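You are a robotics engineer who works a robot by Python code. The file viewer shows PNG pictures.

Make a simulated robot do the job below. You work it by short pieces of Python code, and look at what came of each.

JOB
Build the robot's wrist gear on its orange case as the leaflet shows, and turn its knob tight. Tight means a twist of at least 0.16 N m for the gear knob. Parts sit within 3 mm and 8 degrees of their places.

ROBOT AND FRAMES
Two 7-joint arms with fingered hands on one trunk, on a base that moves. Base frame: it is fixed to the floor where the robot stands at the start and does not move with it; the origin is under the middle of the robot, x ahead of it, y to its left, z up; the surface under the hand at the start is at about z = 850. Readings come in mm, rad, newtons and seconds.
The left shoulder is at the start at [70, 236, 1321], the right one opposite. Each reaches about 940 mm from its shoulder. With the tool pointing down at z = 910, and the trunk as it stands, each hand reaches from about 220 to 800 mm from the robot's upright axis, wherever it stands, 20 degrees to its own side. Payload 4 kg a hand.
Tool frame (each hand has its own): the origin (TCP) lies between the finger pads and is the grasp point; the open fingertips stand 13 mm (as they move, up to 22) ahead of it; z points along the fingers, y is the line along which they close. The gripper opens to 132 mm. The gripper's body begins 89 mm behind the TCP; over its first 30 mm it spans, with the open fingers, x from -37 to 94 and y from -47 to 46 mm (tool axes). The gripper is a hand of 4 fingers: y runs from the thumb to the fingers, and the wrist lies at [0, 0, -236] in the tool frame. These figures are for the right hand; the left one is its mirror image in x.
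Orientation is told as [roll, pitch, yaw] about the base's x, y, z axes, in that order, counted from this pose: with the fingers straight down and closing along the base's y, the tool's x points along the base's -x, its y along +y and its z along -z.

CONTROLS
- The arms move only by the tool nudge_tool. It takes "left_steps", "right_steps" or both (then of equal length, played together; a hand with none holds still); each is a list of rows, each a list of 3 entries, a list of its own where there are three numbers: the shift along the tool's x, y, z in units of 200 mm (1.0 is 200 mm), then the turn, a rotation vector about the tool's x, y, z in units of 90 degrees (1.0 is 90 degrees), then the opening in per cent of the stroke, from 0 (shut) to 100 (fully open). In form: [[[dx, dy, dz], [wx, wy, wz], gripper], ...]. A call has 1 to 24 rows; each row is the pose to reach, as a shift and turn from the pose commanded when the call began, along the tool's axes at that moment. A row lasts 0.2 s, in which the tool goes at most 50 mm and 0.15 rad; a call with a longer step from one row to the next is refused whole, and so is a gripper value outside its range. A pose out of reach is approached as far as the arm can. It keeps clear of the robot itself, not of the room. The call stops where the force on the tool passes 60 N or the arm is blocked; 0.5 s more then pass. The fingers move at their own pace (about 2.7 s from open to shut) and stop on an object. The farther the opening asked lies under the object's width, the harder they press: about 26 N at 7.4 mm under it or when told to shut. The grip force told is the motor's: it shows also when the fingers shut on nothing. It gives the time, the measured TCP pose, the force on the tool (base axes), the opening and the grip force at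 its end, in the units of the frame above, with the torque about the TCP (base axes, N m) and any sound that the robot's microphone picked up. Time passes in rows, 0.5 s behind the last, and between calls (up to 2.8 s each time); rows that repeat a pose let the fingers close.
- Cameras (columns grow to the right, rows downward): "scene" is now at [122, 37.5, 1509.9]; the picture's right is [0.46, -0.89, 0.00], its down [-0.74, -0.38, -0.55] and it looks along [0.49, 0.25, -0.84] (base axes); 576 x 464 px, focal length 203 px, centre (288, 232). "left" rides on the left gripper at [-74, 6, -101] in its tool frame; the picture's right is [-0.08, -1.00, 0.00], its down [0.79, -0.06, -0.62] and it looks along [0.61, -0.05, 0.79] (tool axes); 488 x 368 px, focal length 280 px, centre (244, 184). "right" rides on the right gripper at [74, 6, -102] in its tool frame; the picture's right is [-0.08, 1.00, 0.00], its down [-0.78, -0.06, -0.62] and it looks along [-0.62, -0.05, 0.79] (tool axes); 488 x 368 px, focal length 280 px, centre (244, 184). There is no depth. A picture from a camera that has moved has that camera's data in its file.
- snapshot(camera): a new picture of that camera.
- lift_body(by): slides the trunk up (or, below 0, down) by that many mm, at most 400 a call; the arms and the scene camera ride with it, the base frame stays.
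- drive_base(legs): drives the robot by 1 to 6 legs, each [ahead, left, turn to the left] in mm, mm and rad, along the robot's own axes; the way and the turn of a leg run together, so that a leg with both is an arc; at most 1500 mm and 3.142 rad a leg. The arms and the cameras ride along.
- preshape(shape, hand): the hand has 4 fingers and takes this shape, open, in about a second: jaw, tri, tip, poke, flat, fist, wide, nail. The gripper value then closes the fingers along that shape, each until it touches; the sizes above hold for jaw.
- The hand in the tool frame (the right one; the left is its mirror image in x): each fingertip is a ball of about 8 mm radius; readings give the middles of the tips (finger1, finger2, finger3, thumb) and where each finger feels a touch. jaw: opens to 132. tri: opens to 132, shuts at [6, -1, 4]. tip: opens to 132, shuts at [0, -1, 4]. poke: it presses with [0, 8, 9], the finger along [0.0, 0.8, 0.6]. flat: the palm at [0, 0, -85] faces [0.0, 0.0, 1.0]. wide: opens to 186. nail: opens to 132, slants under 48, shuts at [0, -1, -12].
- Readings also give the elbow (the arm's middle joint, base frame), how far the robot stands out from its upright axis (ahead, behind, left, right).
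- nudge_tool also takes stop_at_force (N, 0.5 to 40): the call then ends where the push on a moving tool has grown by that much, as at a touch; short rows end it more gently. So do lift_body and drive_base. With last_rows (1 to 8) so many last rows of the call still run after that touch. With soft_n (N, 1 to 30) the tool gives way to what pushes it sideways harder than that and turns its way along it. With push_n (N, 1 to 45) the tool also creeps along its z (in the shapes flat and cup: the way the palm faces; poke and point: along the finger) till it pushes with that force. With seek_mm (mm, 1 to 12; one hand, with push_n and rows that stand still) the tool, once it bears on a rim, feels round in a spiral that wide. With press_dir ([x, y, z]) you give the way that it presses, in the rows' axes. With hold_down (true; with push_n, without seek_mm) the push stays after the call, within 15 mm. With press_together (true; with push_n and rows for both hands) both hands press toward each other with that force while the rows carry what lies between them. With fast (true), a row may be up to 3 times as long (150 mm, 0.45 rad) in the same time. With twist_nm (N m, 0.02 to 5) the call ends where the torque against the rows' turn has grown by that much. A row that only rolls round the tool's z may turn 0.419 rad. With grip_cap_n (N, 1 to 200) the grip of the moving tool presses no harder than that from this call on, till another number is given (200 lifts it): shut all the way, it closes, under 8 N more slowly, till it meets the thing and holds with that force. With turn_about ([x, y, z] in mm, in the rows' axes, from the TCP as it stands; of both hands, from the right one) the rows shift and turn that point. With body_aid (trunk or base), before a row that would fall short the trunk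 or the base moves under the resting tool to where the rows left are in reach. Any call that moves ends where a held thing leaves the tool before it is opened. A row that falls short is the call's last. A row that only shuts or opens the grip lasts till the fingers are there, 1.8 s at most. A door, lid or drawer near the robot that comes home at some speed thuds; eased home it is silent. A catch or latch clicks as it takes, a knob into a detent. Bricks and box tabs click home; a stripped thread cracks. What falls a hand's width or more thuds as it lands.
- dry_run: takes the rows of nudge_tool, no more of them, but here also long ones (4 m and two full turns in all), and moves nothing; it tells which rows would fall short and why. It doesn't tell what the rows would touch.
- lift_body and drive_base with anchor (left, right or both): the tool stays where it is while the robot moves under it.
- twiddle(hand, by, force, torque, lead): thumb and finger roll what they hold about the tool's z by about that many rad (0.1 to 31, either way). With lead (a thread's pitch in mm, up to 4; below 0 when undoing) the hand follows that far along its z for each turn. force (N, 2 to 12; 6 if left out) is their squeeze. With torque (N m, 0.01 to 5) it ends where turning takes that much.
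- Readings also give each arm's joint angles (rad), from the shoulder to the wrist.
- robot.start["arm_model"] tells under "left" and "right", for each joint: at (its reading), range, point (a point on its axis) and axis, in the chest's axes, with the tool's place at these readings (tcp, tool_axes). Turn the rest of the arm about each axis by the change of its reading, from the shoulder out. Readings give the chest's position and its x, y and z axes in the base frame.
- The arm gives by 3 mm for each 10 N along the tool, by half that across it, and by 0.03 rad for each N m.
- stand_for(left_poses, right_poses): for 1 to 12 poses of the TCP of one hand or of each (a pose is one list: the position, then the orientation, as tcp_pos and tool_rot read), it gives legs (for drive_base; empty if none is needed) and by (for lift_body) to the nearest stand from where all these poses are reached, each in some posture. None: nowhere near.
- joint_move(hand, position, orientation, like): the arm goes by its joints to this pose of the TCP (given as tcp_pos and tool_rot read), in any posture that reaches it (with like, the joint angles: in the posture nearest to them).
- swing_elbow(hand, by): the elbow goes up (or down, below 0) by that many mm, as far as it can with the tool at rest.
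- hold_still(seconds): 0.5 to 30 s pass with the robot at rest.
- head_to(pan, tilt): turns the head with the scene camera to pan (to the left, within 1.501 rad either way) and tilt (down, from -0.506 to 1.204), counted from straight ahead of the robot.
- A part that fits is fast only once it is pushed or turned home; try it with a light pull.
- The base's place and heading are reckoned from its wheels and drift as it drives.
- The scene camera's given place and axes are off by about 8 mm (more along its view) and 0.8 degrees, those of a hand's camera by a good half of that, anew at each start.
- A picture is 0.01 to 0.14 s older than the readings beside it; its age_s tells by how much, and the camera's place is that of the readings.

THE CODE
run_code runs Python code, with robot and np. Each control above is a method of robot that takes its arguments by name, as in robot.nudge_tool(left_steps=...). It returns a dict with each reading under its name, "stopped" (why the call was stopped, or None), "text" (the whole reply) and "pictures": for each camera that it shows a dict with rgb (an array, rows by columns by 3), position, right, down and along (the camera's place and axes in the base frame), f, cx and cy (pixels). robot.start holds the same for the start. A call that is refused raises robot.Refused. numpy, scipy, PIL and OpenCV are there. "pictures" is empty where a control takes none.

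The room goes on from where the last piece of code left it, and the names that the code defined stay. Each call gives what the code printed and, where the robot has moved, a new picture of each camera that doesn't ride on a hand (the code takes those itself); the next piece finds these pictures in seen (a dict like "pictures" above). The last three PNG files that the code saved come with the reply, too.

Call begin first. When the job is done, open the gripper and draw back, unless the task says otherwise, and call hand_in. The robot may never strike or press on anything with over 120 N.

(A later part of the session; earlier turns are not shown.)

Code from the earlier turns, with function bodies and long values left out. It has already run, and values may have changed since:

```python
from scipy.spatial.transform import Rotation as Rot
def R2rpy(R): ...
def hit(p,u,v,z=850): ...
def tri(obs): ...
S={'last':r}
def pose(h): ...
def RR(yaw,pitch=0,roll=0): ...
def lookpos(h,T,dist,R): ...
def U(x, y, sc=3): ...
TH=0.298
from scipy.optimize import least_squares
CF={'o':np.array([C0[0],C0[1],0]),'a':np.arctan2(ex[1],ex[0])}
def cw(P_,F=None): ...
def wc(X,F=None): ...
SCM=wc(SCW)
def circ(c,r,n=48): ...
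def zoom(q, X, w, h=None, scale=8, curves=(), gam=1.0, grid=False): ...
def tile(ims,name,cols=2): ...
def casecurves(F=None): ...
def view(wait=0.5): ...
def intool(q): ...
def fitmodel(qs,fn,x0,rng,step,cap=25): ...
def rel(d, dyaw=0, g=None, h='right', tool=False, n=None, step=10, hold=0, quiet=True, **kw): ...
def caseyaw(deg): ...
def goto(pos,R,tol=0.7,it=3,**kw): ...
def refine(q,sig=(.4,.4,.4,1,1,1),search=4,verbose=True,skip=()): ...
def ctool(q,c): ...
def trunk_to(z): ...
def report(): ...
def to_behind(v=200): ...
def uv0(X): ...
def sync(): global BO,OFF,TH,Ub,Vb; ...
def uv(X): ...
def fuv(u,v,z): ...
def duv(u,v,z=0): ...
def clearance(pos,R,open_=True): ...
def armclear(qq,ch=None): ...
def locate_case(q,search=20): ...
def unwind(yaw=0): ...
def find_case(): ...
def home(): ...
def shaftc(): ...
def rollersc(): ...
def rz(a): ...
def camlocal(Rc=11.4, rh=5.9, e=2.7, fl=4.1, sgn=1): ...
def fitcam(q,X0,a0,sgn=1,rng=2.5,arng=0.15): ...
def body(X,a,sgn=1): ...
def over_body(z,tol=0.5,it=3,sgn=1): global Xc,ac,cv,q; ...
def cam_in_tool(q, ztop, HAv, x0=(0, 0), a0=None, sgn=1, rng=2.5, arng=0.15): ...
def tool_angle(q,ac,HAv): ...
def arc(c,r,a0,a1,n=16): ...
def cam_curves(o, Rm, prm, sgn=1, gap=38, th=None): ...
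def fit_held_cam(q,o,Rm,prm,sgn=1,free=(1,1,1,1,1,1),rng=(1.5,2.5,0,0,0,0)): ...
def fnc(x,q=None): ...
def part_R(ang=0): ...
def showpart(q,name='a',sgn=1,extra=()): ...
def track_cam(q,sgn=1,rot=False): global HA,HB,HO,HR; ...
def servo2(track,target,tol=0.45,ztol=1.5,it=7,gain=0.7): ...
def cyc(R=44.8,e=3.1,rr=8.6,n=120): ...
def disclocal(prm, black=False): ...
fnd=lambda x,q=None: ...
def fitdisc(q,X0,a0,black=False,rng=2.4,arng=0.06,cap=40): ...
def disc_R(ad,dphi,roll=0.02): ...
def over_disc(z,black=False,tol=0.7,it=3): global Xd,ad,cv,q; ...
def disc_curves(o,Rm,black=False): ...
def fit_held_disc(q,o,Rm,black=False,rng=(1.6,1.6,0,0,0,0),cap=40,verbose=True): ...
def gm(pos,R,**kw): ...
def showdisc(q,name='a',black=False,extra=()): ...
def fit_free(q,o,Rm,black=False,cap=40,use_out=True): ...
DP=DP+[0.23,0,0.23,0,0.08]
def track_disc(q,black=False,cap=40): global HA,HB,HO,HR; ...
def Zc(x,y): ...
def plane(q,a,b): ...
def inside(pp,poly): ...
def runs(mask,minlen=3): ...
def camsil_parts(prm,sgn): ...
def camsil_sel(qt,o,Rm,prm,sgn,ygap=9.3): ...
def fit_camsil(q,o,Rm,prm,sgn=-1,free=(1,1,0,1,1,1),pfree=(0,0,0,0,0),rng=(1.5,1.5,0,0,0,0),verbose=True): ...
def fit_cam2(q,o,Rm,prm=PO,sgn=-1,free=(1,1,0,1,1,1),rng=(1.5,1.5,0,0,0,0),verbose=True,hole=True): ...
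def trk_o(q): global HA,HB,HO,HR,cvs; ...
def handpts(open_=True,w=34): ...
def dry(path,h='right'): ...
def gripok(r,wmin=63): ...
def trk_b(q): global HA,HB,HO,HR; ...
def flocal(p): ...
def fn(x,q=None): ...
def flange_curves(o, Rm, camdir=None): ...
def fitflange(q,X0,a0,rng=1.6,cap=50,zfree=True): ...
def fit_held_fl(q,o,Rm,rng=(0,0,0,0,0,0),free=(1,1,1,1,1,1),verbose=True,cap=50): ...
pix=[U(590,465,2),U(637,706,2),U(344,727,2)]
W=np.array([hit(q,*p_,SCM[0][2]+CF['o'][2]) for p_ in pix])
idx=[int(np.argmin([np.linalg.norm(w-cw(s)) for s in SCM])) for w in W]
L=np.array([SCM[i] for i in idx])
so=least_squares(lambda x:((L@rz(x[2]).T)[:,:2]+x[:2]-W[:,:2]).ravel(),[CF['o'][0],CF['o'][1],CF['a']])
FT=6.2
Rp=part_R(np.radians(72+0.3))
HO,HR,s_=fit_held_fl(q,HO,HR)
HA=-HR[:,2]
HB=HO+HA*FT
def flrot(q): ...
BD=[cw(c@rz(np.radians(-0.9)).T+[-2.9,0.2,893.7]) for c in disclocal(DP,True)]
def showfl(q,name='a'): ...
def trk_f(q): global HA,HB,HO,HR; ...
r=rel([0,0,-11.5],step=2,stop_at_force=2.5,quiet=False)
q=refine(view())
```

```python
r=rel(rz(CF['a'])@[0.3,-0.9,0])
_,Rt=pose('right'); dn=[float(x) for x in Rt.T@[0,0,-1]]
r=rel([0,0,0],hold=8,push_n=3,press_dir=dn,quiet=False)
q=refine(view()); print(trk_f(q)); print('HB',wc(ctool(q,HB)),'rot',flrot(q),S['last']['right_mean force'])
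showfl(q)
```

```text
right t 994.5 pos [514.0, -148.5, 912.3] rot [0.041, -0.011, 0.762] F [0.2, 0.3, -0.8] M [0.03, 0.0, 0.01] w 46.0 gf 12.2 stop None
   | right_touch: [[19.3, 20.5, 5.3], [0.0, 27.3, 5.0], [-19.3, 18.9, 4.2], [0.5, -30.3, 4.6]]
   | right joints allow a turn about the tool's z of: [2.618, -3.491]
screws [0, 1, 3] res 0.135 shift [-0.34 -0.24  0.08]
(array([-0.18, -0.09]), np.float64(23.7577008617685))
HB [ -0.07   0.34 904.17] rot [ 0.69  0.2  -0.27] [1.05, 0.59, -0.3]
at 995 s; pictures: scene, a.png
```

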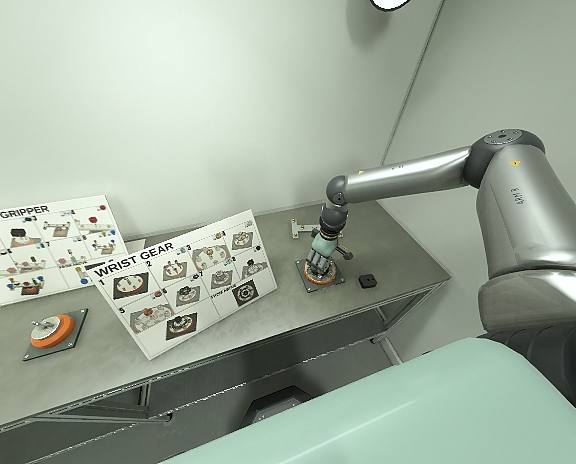

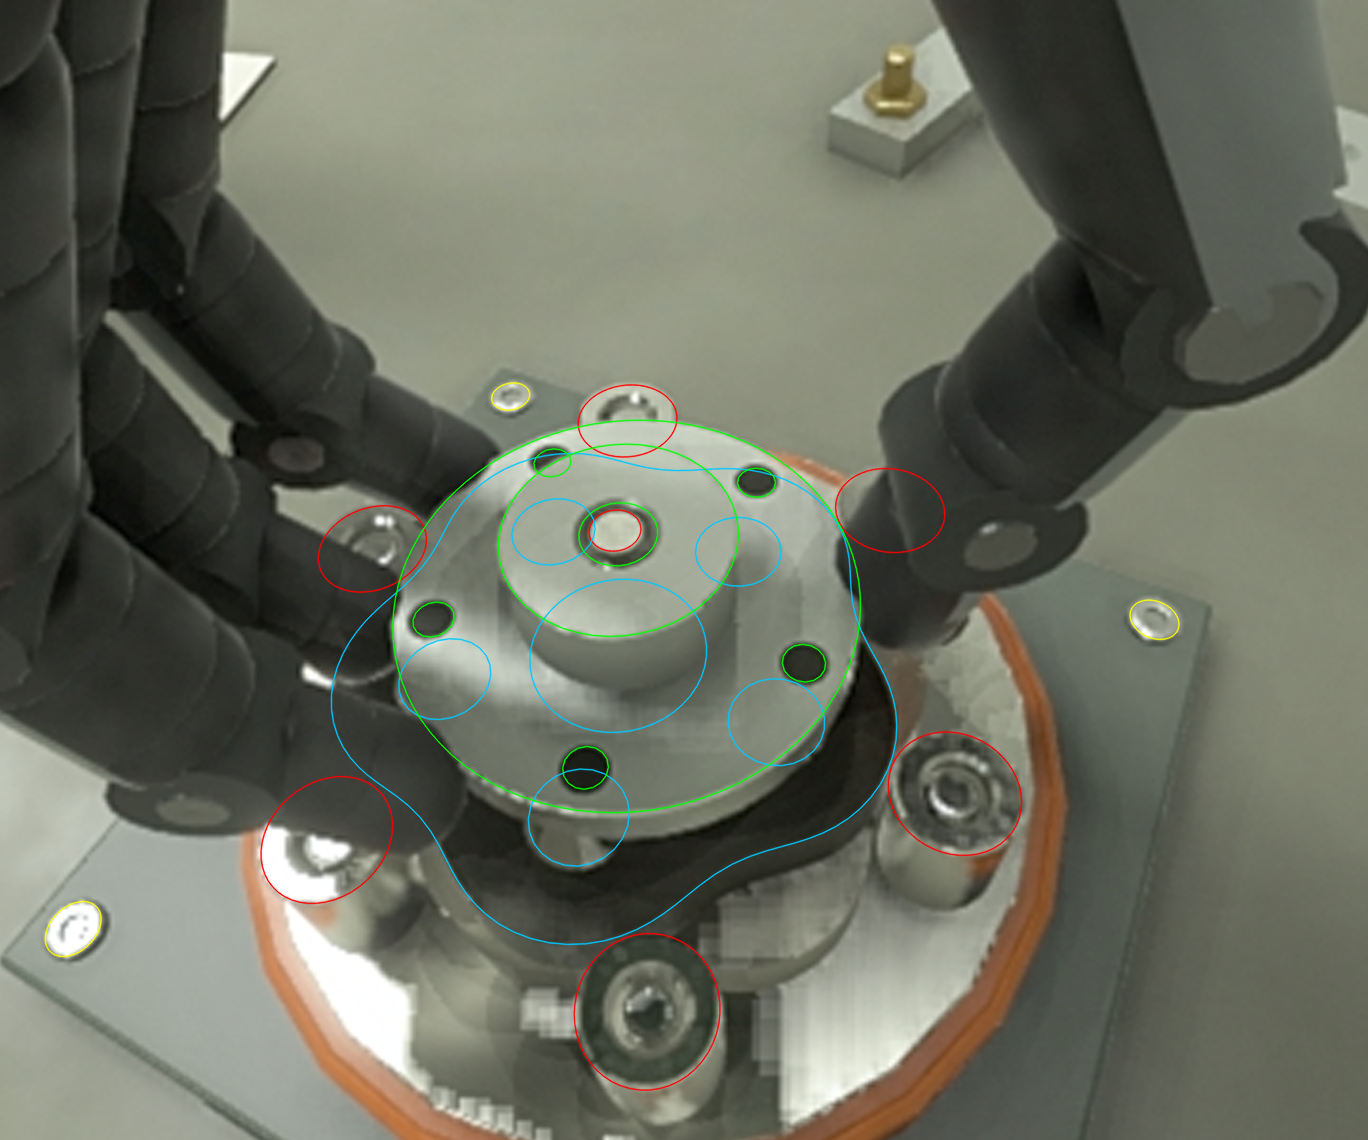

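```python
r=rel([0,0,0],np.radians(1.0),hold=7,push_n=4,press_dir=dn,quiet=False)
q=refine(view()); print(trk_f(q)); print('HB',wc(ctool(q,HB)),'rot',flrot(q),S['last']['right_mean force'])
showfl(q)
```

```text
right t 996.8 pos [514.5, -148.3, 907.7] rot [0.043, -0.007, 0.779] F [1.1, -0.2, 2.4] M [0.01, 0.07, 0.0] w 46.3 gf 12.0 stop None
   | right_touch: [[19.1, 21.8, 9.2], [0.7, 27.5, 4.5], [-19.5, 17.9, 5.0], [0.3, -30.0, 3.9]]
   | right joints allow a turn about the tool's z of: [2.618, -3.491]
screws [0, 1, 3] res 0.165 shift [-0.41 -0.32 -0.51]
(array([ 0.29, -0.06]), np.float64(23.710363331724576))
HB [ -0.18  -0.03 899.39] rot [0.62 0.43 0.88] [1.44, 0.32, 2.54]
at 997 s; pictures: scene, a.png
```

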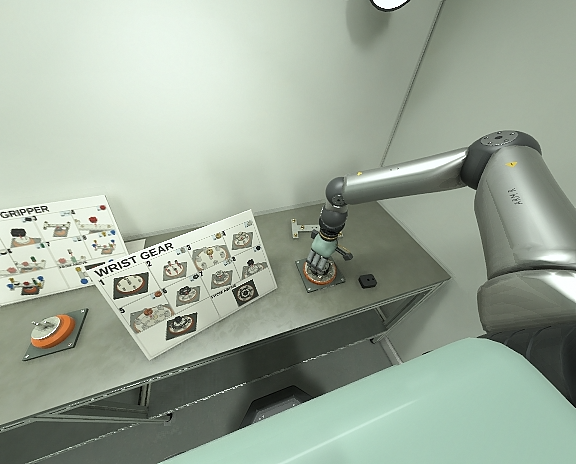

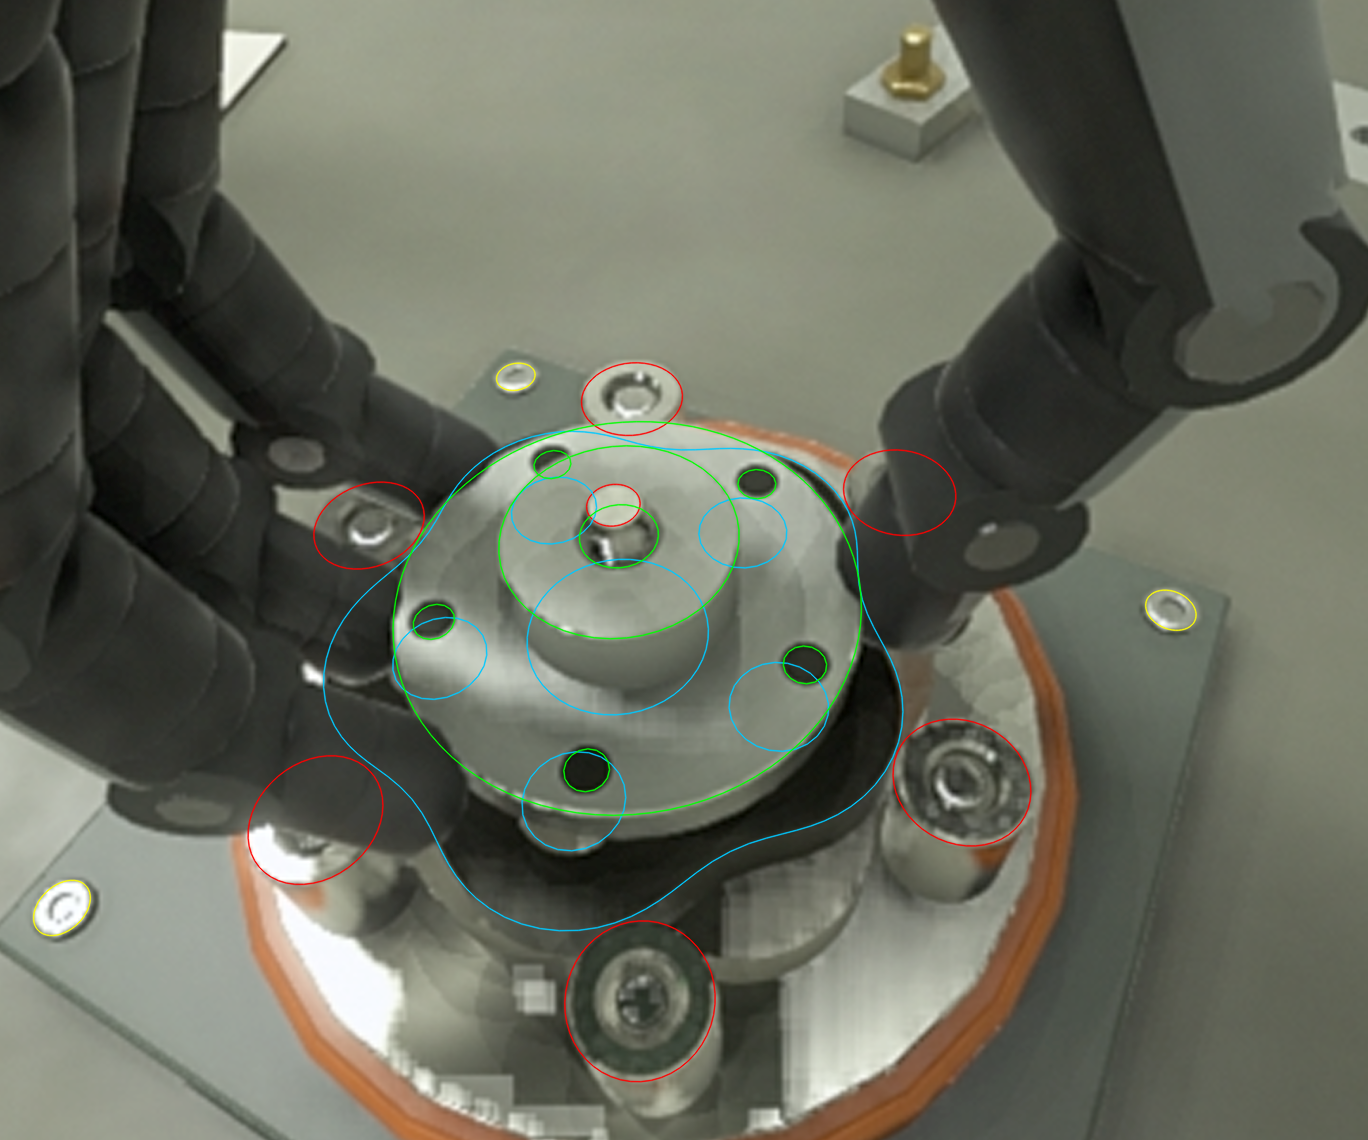

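```python
r=rel([0,0,2.2],g=48,hold=4,quiet=False)
r=rel([0,0,30],g=60,step=8); assert not r['stopped']
q=refine(view())
X_,a_,s_,cv=fitflange(q,cw([0,0,900.5]),CF['a']); print(wc(X_),np.degrees(a_-CF['a']),s_)
tile([zoom(q,(244,150),300,250,4.4,cv+[(cw(circ([0,0,923],3)),1)],gam=0.8)[0]],'a',1)
```

```text
right t 998.8 pos [514.9, -149.7, 907.3] rot [0.041, -0.01, 0.781] F [0.6, 0.2, 0.4] M [0.01, 0.04, 0.0] w 65.8 gf 0.0 stop None
   | right joints allow a turn about the tool's z of: [2.618, -3.491]
screws [0, 1, 3] res 0.09 shift [ 0.06 -0.07 -0.26]
[  0.31  -0.47 901.28] 0.45128929984112376 32.341777084205745
at 1000 s; pictures: scene, a.png
```

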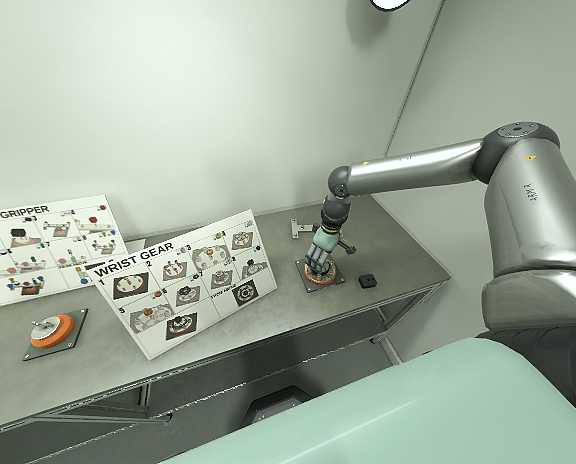

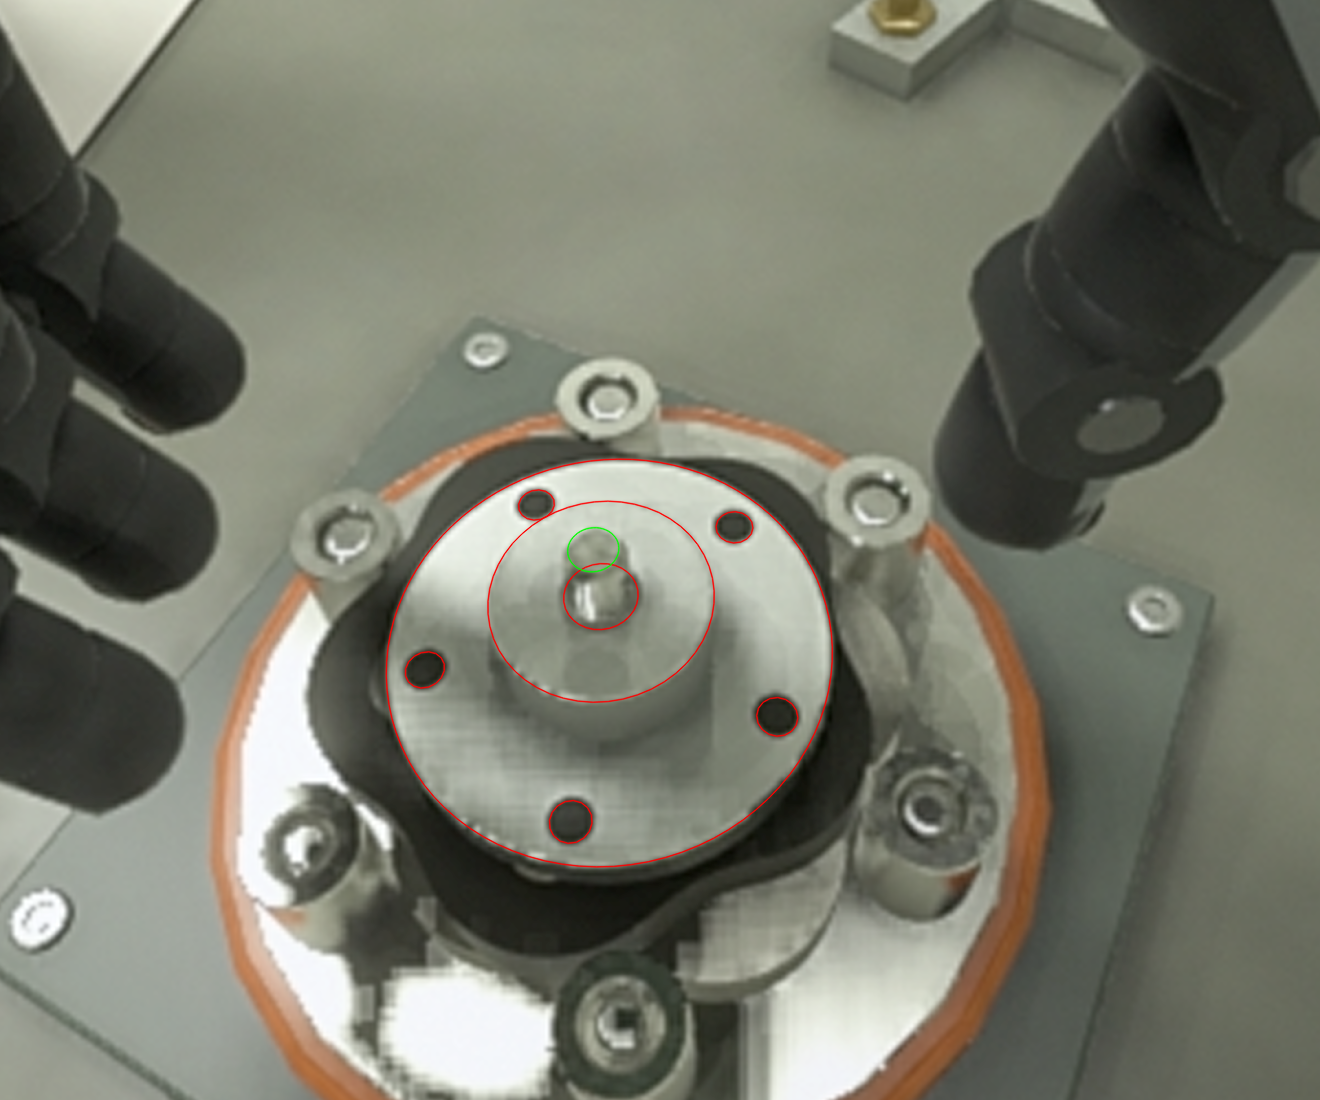

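```python
rel([0,0,30],step=15)
Rl=RR(caseyaw(0),-0.55)
pos=lookpos('right',cw([0,0,900]),215,Rl); print(wc(pos),clearance(pos,Rl,False))
goto(pos+[0,0,45],Rl,it=0,step=20)
goto(pos,Rl,it=0,step=15); report()
q=refine(view())
X_,a_,s_,cv=fitflange(q,cw([0,0,900.5]),CF['a']); print(wc(X_),np.degrees(a_-CF['a']),s_)
tile([zoom(q,cw([0,0,895]),190,110,7,[],gam=0.6)[0],zoom(q,cw([0,0,895]),190,110,7,cv+[(cw(circ([0,0,923],3)),1),(cw(circ([0,0,893.9],29)),3)]+[(BD[0],2)],gam=0.6)[0]],'a',1)
```

```text
[ -4.18 -85.5  927.48] {'leaf': 145, 'leaf2': 643, 'wall': 445, 'rwall': 391, 'table': 53}
right hand would fall short: row 8 (row 8: joint 4 at its end (1 is at the shoulder); short by 5.0 mm and 0.035 rad; the last pose is in reach with the trunk moved by 50.0 mm; with body_aid the robot looks for a place from which the rows are in reach)
right fingertips at the last pose, as now bent (base frame): [[402.0, -123.0, 956.0], [421.0, -119.0, 968.0], [440.0, -115.0, 980.0], [442.0, -213.0, 969.0]]
Traceback (most recent call last):
  File "code167", line 5, in <module>
    goto(pos+[0,0,45],Rl,it=0,step=20)
    ~~~~^^^^^^^^^^^^^^^^^^^^^^^^^^^^^^
  File "code34", line 6, in goto
    r=gmove(pos,R,open_=False,quiet=True,**kw)
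  File "code20", line 14, in gmove
    return smove(h,pos,R,**kw)
  File "code9", line 13, in smove
    if not safe(h,pos,R): raise Exception('not in reach')
                          ^^^^^^^^^^^^^^^^^^^^^^^^^^^^^^^
Exception: not in reach
at 1001 s; pictures: scene
```

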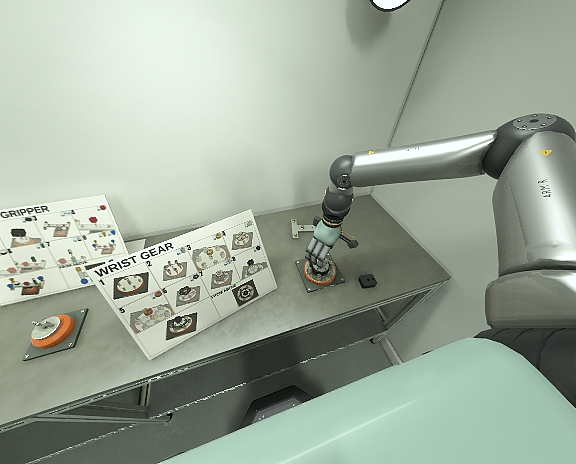

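```python
Rl=RR(caseyaw(90),-0.55)
pos=lookpos('right',cw([0,0,900]),215,Rl); print(wc(pos),clearance(pos,Rl,False))
goto(pos+[0,0,45],Rl,it=0,step=20)
goto(pos,Rl,it=0,step=15); report()
q=refine(view())
X_,a_,s_,cv=fitflange(q,cw([0,0,900.5]),CF['a']); print(wc(X_),np.degrees(a_-CF['a']),s_)
tile([zoom(q,cw([0,0,895]),190,90,7,[],gam=0.6)[0],zoom(q,cw([0,0,895]),190,90,7,cv+[(cw(circ([0,0,923],3)),1),(cw(circ([0,0,893.9],29)),3)]+[(BD[0],2)],gam=0.6)[0]],'a',1)
```

```text
[ 85.5   -4.18 927.48] {'leaf': 252, 'leaf2': 748, 'wall': 322, 'rwall': 186, 'table': 53}
tcp [ 499.29 -351.06  926.3 ] q [ 1.7   1.17 -2.14  1.57 -0.87  0.55 -1.09] elbow [ 227.72 -541.   1324.4 ] {'leaf': 389, 'wall': 341, 'rwall': 120} {'leaf': 251, 'leaf2': 747, 'wall': 321, 'rwall': 186, 'table': 51} chest 1321.8
screws [1, 2] res 0.135 shift [ 0.02 -0.04 -0.26]
[  0.58  -0.42 901.35] 0.4854816839826113 26.90057644809503
at 1006 s; pictures: scene, a.png
```

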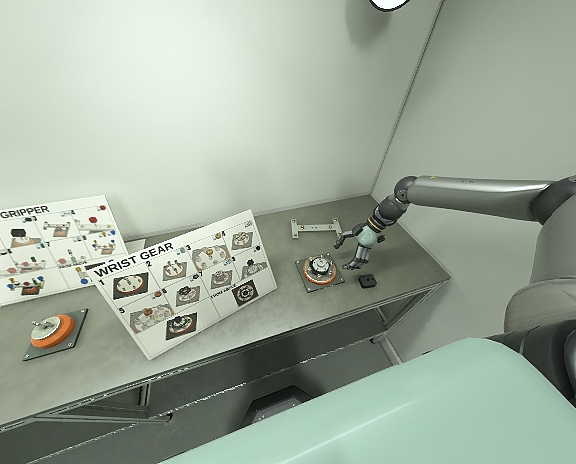

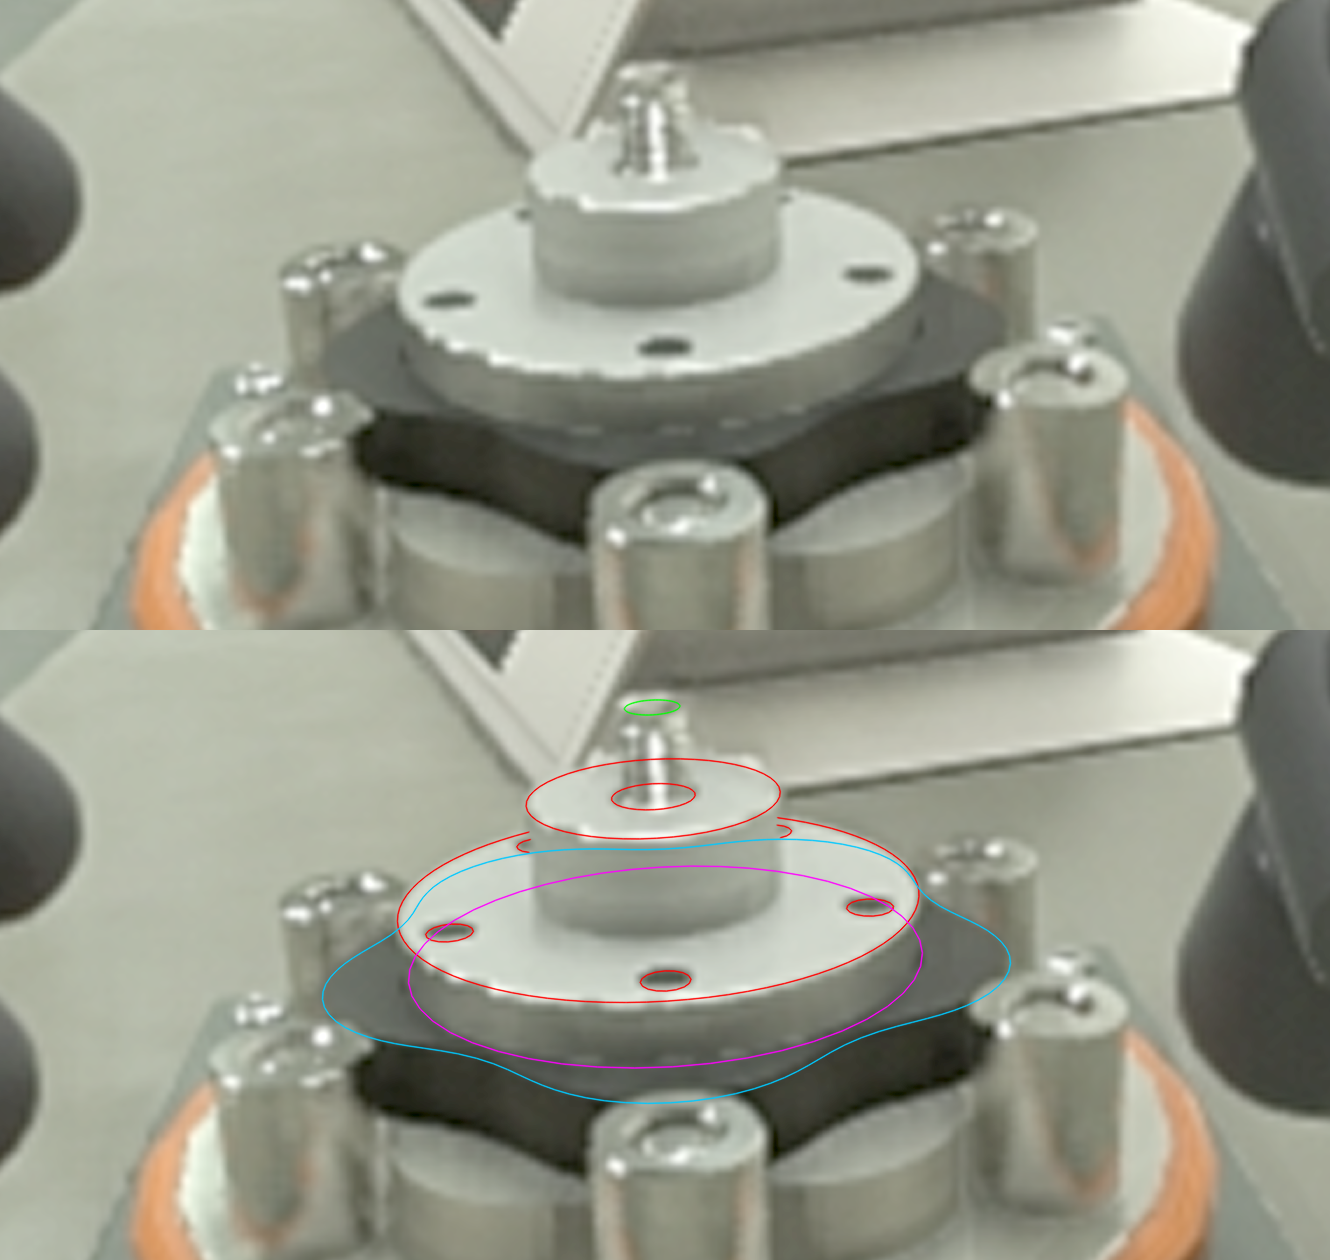

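```python
rel([0,0,60],step=20)
goto(cw([20,-10,1020]),RR(caseyaw(0)),it=0)
to_behind(110); report()
goto(fuv(750,90,1060),RR(TH+0.4),it=0,step=25); report()
trunk_to(1385); report()
goto(fuv(775,0,965),RR(TH+0.3),it=0,step=20); report()
K1=view()
tile([zoom(K1,(244,184),488,368,2.6,[circ(fuv(812,-18,880),19)],gam=0.6)[0]],'a',1)
```

```text
base [ -1.6  109.89   0.78] None
tcp [ 698.57  170.33 1188.5 ] q [ 2.18  0.95 -2.37  1.54 -1.3   0.35  0.78] elbow [ 541.86  -65.16 1557.  ] {'leaf': 279, 'wall': 138, 'rwall': 596} {'leaf': 100, 'leaf2': 232, 'wall': 134, 'rwall': 830, 'table': 324} chest 1448.9
tcp [ 750.63   90.13 1060.  ] q [ 1.78  1.08 -2.19  1.3  -1.18  0.21  0.6 ] elbow [ 553.6   -92.33 1474.2 ] {'leaf': 183, 'wall': 84, 'rwall': 572} {'leaf': 60, 'leaf2': 234, 'wall': 81, 'rwall': 748, 'table': 196} chest 1453.2
tcp [751.48  90.24 992.9 ] q [ 1.79  1.09 -2.19  1.3  -1.19  0.21  0.6 ] elbow [ 552.5   -93.51 1403.1 ] {'leaf': 131, 'wall': 85, 'rwall': 570} {'leaf': 47, 'leaf2': 227, 'wall': 80, 'rwall': 748, 'table': 129} chest 1381.4
tcp [773.7   -0.37 964.3 ] q [ 1.66  1.21 -2.12  1.17 -1.15  0.21  0.47] elbow [ 541.37 -131.17 1384.5 ] {'leaf': 113, 'wall': 61, 'rwall': 529} {'leaf': 48, 'leaf2': 315, 'wall': 57, 'rwall': 655, 'table': 100} chest 1385.3
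at 1026 s; pictures: scene, a.png
```

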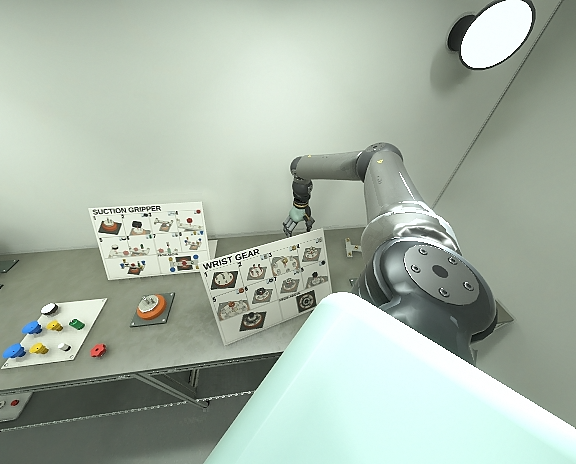

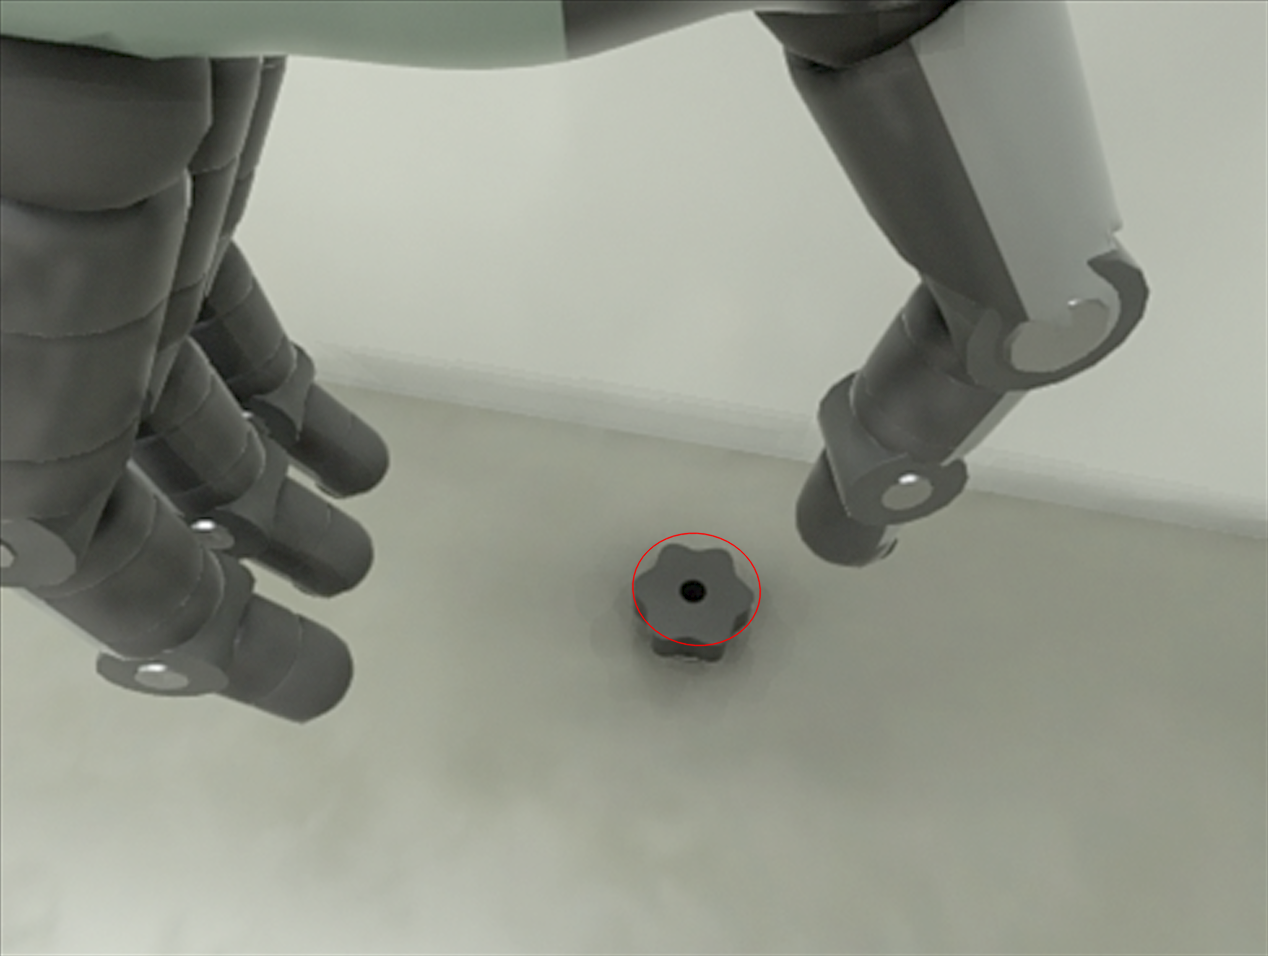

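```python
goto(fuv(768,-22,885),RR(TH+0.15),it=0,step=15); report()
K2=view()
rel([0,0,35],step=15)
Rl=RR(TH-np.radians(70),-0.45)
pos=fuv(765,50,878); print(clearance(pos,Rl,False))
goto(fuv(765,50,925),RR(TH-np.radians(70),-0.2),it=0,step=20); report()
goto(pos,Rl,it=0,step=15); report()
K3=view()
X0=fuv(812,-18,868)
zz=[zoom(k,X0,90,90,7.5,[],gam=0.55) for k in (K2,K3)]
tile([z[0] for z in zz],'a',2)
```

```text
tcp [768.13 -20.73 886.8 ] q [ 1.43  1.17 -2.09  1.07 -0.96  0.24  0.62] elbow [ 541.6  -121.37 1345.8 ] {'leaf': 78, 'wall': 67, 'rwall': 540} {'leaf': 78, 'leaf2': 339, 'wall': 64, 'rwall': 632, 'table': 23} chest 1385.3
{'leaf': 92, 'leaf2': 196, 'wall': 55, 'rwall': 748, 'table': 5}
tcp [762.3   50.75 924.9 ] q [ 1.46  1.02 -1.93  1.15 -1.25 -0.04  2.16] elbow [ 556.82  -69.67 1348.8 ] {'leaf': 94, 'wall': 88, 'rwall': 594} {'leaf': 97, 'leaf2': 224, 'wall': 56, 'rwall': 738, 'table': 56} chest 1382.4
tcp [767.34  49.48 878.  ] q [ 1.35  0.81 -2.    0.96 -1.26 -0.16  2.24] elbow [ 552.61    1.75 1307.7 ] {'leaf': 73, 'wall': 105, 'rwall': 649} {'leaf': 93, 'leaf2': 197, 'wall': 53, 'rwall': 748, 'table': 5} chest 1382.4
at 1033 s; pictures: scene, a.png
```

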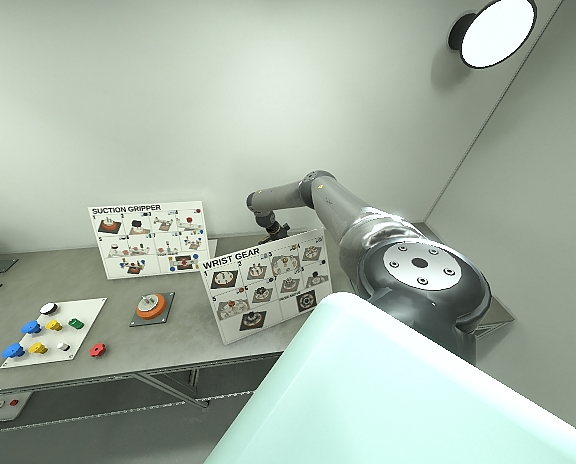

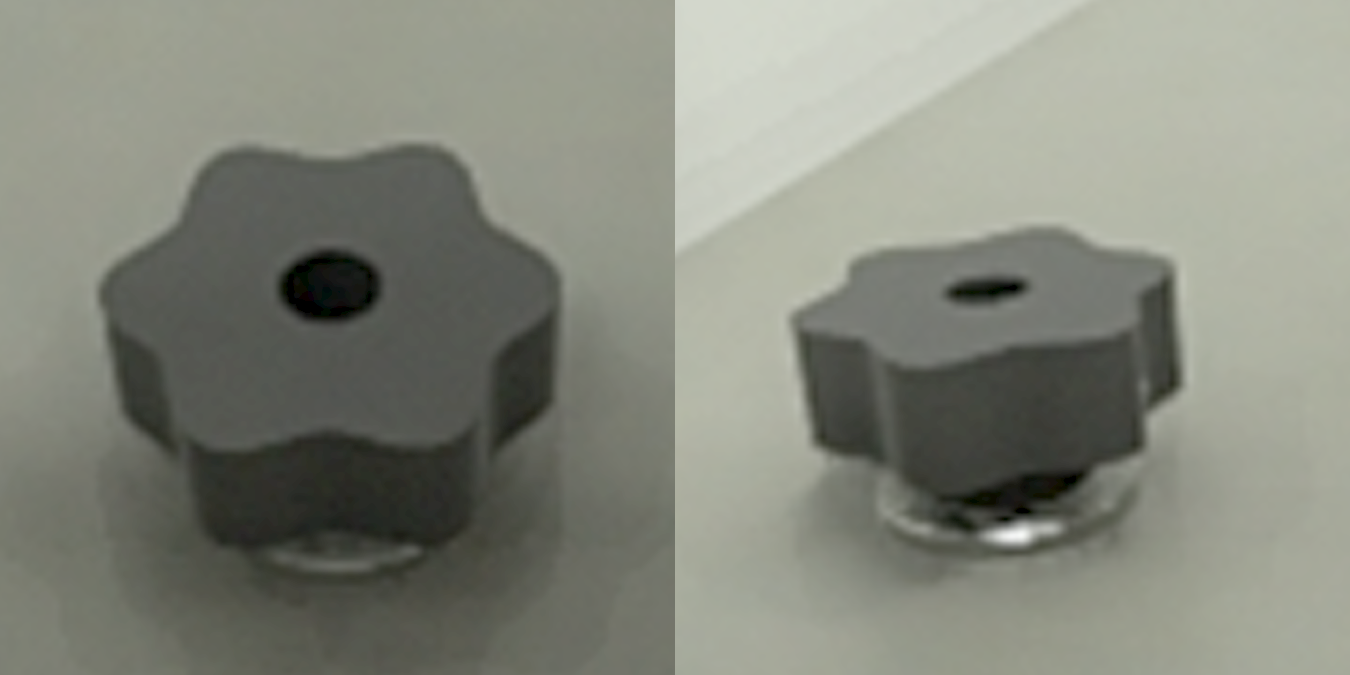

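```python
Xk,res=tri([(K1,*U(693,591,2.6)),(K2,*zz[0][1](330,286)),(K3,*zz[1][1](988-675,289))]); print(uv(Xk),res)
lb=hit(K2,*zz[0][1](562,280),Xk[2]); ak=np.arctan2(*(lb-Xk)[1::-1]); print(np.linalg.norm(lb-Xk),np.degrees(ak-TH))
KP=np.array([16.2,1.6,0.0,3.9,12.0])  # mean r, 6th harmonic, 12th, hole r, grip height
def koutline(p,n=144):
    t=np.linspace(0,2*np.pi,n+1); r_=p[0]+p[1]*np.cos(6*t)+p[2]*np.cos(12*t); return np.stack([r_*np.cos(t),r_*np.sin(t),0*t],1)
def knob_curves(p,camdir=None,bottom=True):
    o_=koutline(p); L=[o_,circ([0,0,0],p[3],24)]
    if camdir is not None and bottom:
        c=np.array(camdir[:2])/np.linalg.norm(camdir[:2]); m=(o_[:,:2]@c)/np.linalg.norm(o_[:,:2],axis=1)>0.72
        L+=[o_[g]-[0,0,p[4]] for g in runs(m,4)]
    return L
def fn(x,q=None):
    a_=ak+x[3]/16; return [c@rz(a_).T+Xk+x[:3] for c in knob_curves(KP+x[4:9],rz(-ak)@(q['position']-Xk))]
x=np.zeros(9)
for i in range(5): x,s_=fitmodel([K1,K2,K3],fn,x,[0]*9,[.6]*9,cap=30)
print(x,s_); Xk=Xk+x[:3]; ak+=x[3]/16; KP=KP+x[4:9]; print(uv(Xk),np.degrees(ak-TH),KP)
x=np.zeros(9)
ex=[(circ(Xk*[1,1,0]+[0,0,850.3],12),1),(circ(Xk*[1,1,0]+[0,0,852.3],12),1),(circ(Xk*[1,1,0]+[0,0,852.3],8),2)]
tile([zoom(k,X0,90,90,7.5,fn(x,k)+ex,gam=0.55)[0] for k in (K2,K3)],'a',2)
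```

```text
[813.85 -17.17 872.86] [array([-0.2, -0.5]), array([0.2, 0.7]), array([ 0. , -0.2])]
18.987108913174296 -85.68680068318771
[-0.11 -0.03 -0.23  0.3   0.88  0.12 -0.01  0.07  0.72] 18.008836076946682
[813.74 -17.17 872.63] -84.61835667607055 [17.08  1.72 -0.01  3.97 12.72]
at 1033 s; pictures: a.png
```

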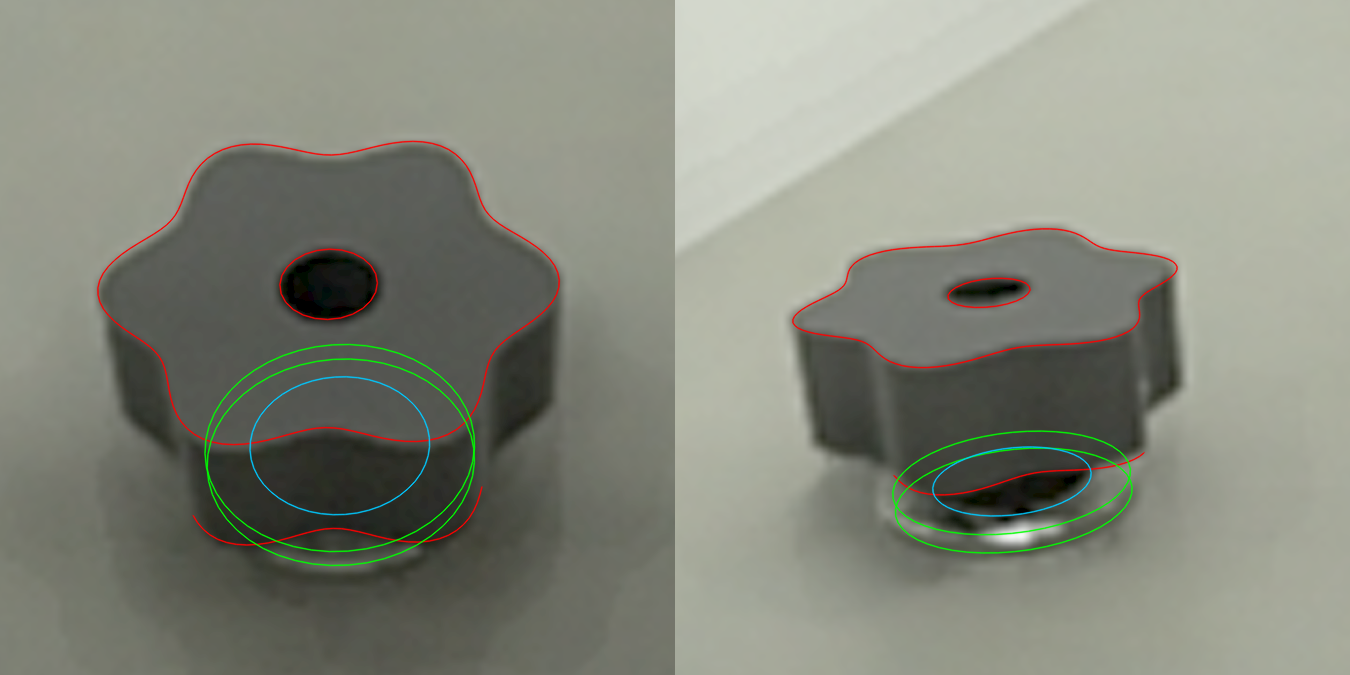

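```python
KP=np.array([17.05,1.72,0,4.0,12.7]); KH=22.3
def fitknob(q,X0,a0,rng=1.6,arng=0.0,cap=30,zfree=False):
    loc=knob_curves(KP,rz(-a0)@(q['position']-X0))
    fn=lambda x,q=None:[c@rz(x[2]/16).T+[x[0],x[1],x[3] if zfree else X0[2]] for c in loc]
    x,s_=fitmodel(q,fn,[X0[0],X0[1],a0*16,X0[2]],[rng,rng,arng*16,0],[.8,.8,.9,.5],cap=cap)
    x,s_=fitmodel(q,fn,x,[0]*4,[.5]*4,cap=cap)
    return np.array([x[0],x[1],x[3] if zfree else X0[2]]),x[2]/16,s_,fn(x)
rel([0,0,45],step=15)
rel([0,0,0],g=40,hold=1)
goto(fuv(775,10,925),RR(TH+0.2),it=0,step=20); report()
Rk=RR(ak+np.radians(120),0,0.012); KG=np.array([0,-1.2,4.7]); print(np.degrees(ak+np.radians(120)-TH))
print(clearance(Xk-[0,0,6]-Rk@KG,Rk,False))
r=goto(Xk+[0,0,22]-Rk@KG,Rk,it=0,step=10,minclr=10,stop_at_force=4); report()
q=view(); Xk,ak,s_,cv=fitknob(q,Xk,ak); print(uv(Xk),np.degrees(ak-TH),s_,S['last']['right_fingertips'])
tile([zoom(q,(244,170),360,300,3.6,cv,gam=0.6)[0]],'a',1)
```

```text
tcp [777.3    9.37 923.9 ] q [ 1.57  1.13 -2.15  1.1  -1.04  0.25  0.61] elbow [ 547.88 -108.97 1365.  ] {'leaf': 103, 'wall': 57, 'rwall': 555} {'leaf': 72, 'leaf2': 314, 'wall': 53, 'rwall': 669, 'table': 60} chest 1383.2
35.38164332392944
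{'leaf': 125, 'leaf2': 345, 'wall': 19, 'rwall': 640, 'table': 7}
tcp [811.78 -15.4  896.9 ] q [ 1.46  1.03 -2.22  0.82 -0.95  0.44  0.12] elbow [ 554.49  -73.95 1339.9 ] {'leaf': 107, 'wall': 23, 'rwall': 588} {'leaf': 113, 'leaf2': 341, 'wall': 21, 'rwall': 641, 'table': 33} chest 1382.9
[814.63 -17.82 872.63] -84.04563662280906 15.187087714053463 [[22.8, 34.4, 4.3], [0.4, 34.4, 4.8], [-23.2, 34.6, 4.6], [-0.3, -35.0, 3.4]]
at 1042 s; pictures: scene, a.png
```

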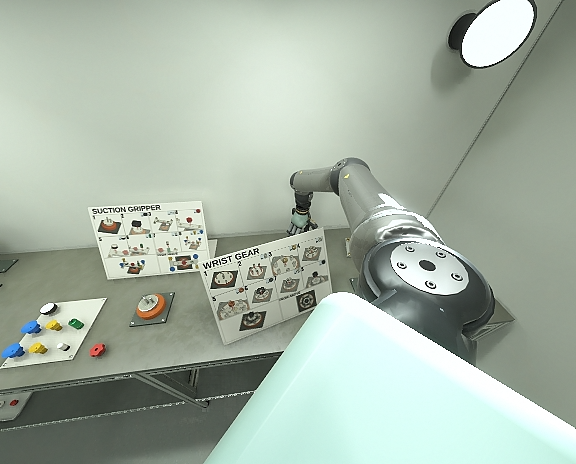

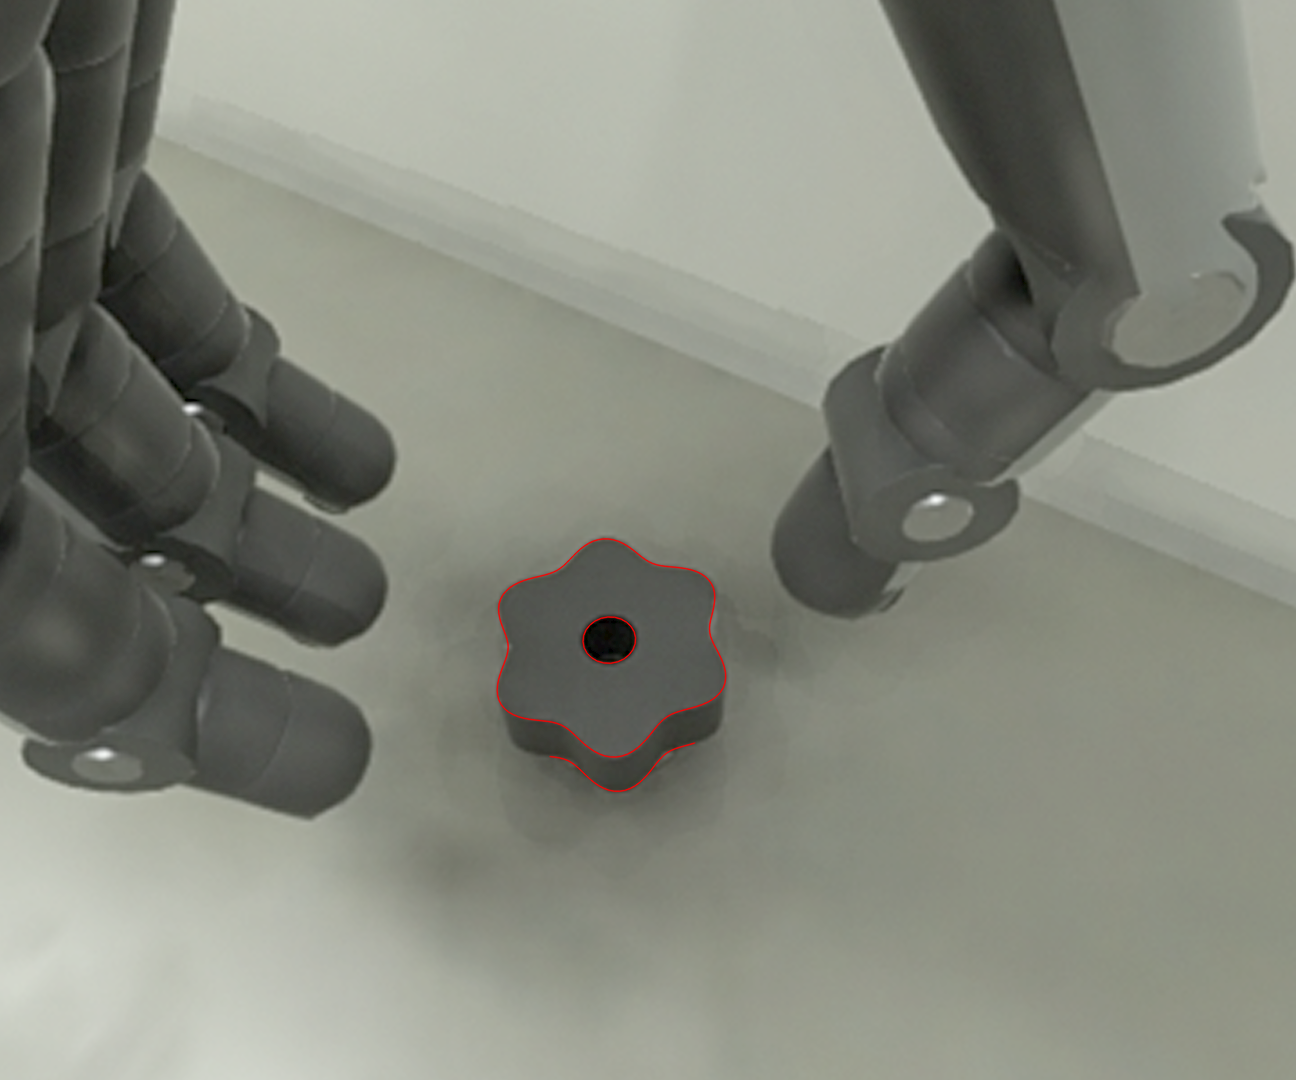

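```python
for i in range(5):
    t0,Rt=q['tool']; e_=Xk+[0,0,-6]-(t0+Rt@KG); print('err tool',Rt.T@e_,round(s_,1))
    if np.hypot(*e_[:2])<0.7 and abs(e_[2])<1.2 or i==4: break
    r=rel(e_*(1 if np.linalg.norm(e_)>3 else 0.8),step=5,**({'stop_at_force':4} if e_[2]<-3 else {})); assert not r['stopped']
    q=view(); Xk,ak,s_,cv=fitknob(q,Xk,ak); assert s_>9
report(); print('rot',R2rpy(q['tool'][1]),np.degrees(ak-TH))
HO=Rt.T@(Xk-t0); HR=Rt.T@rz(ak); print(HO,HR[:,2])
r=rel([0,0,0],g=0,hold=3,grip_cap_n=10,quiet=False); print(r['right_fingertips'],r['right_mean force'])
def fit_held_k(q,o,Rm,rng=(0,0,0,0,0,0),free=(1,1,1,1,1,1),verbose=True,cap=30):
    qt=intool(q); loc=knob_curves(KP,Rm.T@(qt['position']-o)); idx=np.where(free)[0]
    def full(y): x=np.zeros(6); x[idx]=y; return x
    def ps_(y): x=full(y); return o+x[:3],Rot.from_rotvec(x[3:6]/16).as_matrix()@Rm
    def fn(y,q=None): a,b=ps_(y); return [c@b.T+a for c in loc]
    y,s_=fitmodel(qt,fn,np.zeros(len(idx)),np.array(rng)[idx],[.8]*len(idx),cap=cap)
    for i in range(2): y,s_=fitmodel(qt,fn,y,[0]*len(idx),[.5]*len(idx),cap=cap)
    a,b=ps_(y)
    if verbose: print('d',full(y),round(s_,1),'o',a,'up',b[:,2]*100)
    return a,b,s_
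def kcv(q): return [ctool(q,c@HR.T+HO) for c in knob_curves(KP,HR.T@(intool(q)['position']-HO))]
q=view(); HO,HR,s_=fit_held_k(q,HO,HR,rng=(1.6,3.2,0,0,0,0.8),free=(1,1,0,0,0,1))
tile([zoom(q,ctool(q,HO),200,150,6.3,kcv(q),gam=0.6)[0]],'a',1)
```

```text
err tool [-1.04 -2.07 26.96] 15.2
err tool [0.62 0.03 0.44] 14.3
tcp [812.78 -17.27 872.2 ] q [ 1.37  0.97 -2.21  0.72 -0.89  0.49  0.12] elbow [ 553.47  -61.6  1321.9 ] {'leaf': 85, 'wall': 21, 'rwall': 604} {'leaf': 124, 'leaf2': 346, 'wall': 20, 'rwall': 638, 'table': 8} chest 1382.9
rot [ 0.01 -0.    0.85] -84.42270898889498
[ 0.61 -1.11 -0.85] [-0.    0.01 -1.  ]
right t 1046.5 pos [760.3, 161.9, 872.2] rot [0.01, -0.002, 0.852] F [-0.4, -0.3, 1.0] M [0.01, -0.02, -0.01] w 17.4 gf 5.8 stop None
   | right_touch: [-, -, [-16.7, 0.0, 5.9], [-0.5, -16.7, 4.6]]
   | right joints allow a turn about the tool's z of: [3.84, -3.316]
[[23.0, 7.0, 6.1], [-0.4, 22.3, 5.5], [-22.5, 5.3, 7.0], [0.6, -23.9, 3.9]] [0.11, 0.02, 0.19]
d [-0.6   0.77  0.    0.    0.    0.3 ] 12.0 o [ 0.01 -0.34 -0.85] up [ -0.16   1.02 -99.99]
at 1047 s; pictures: scene, a.png
```

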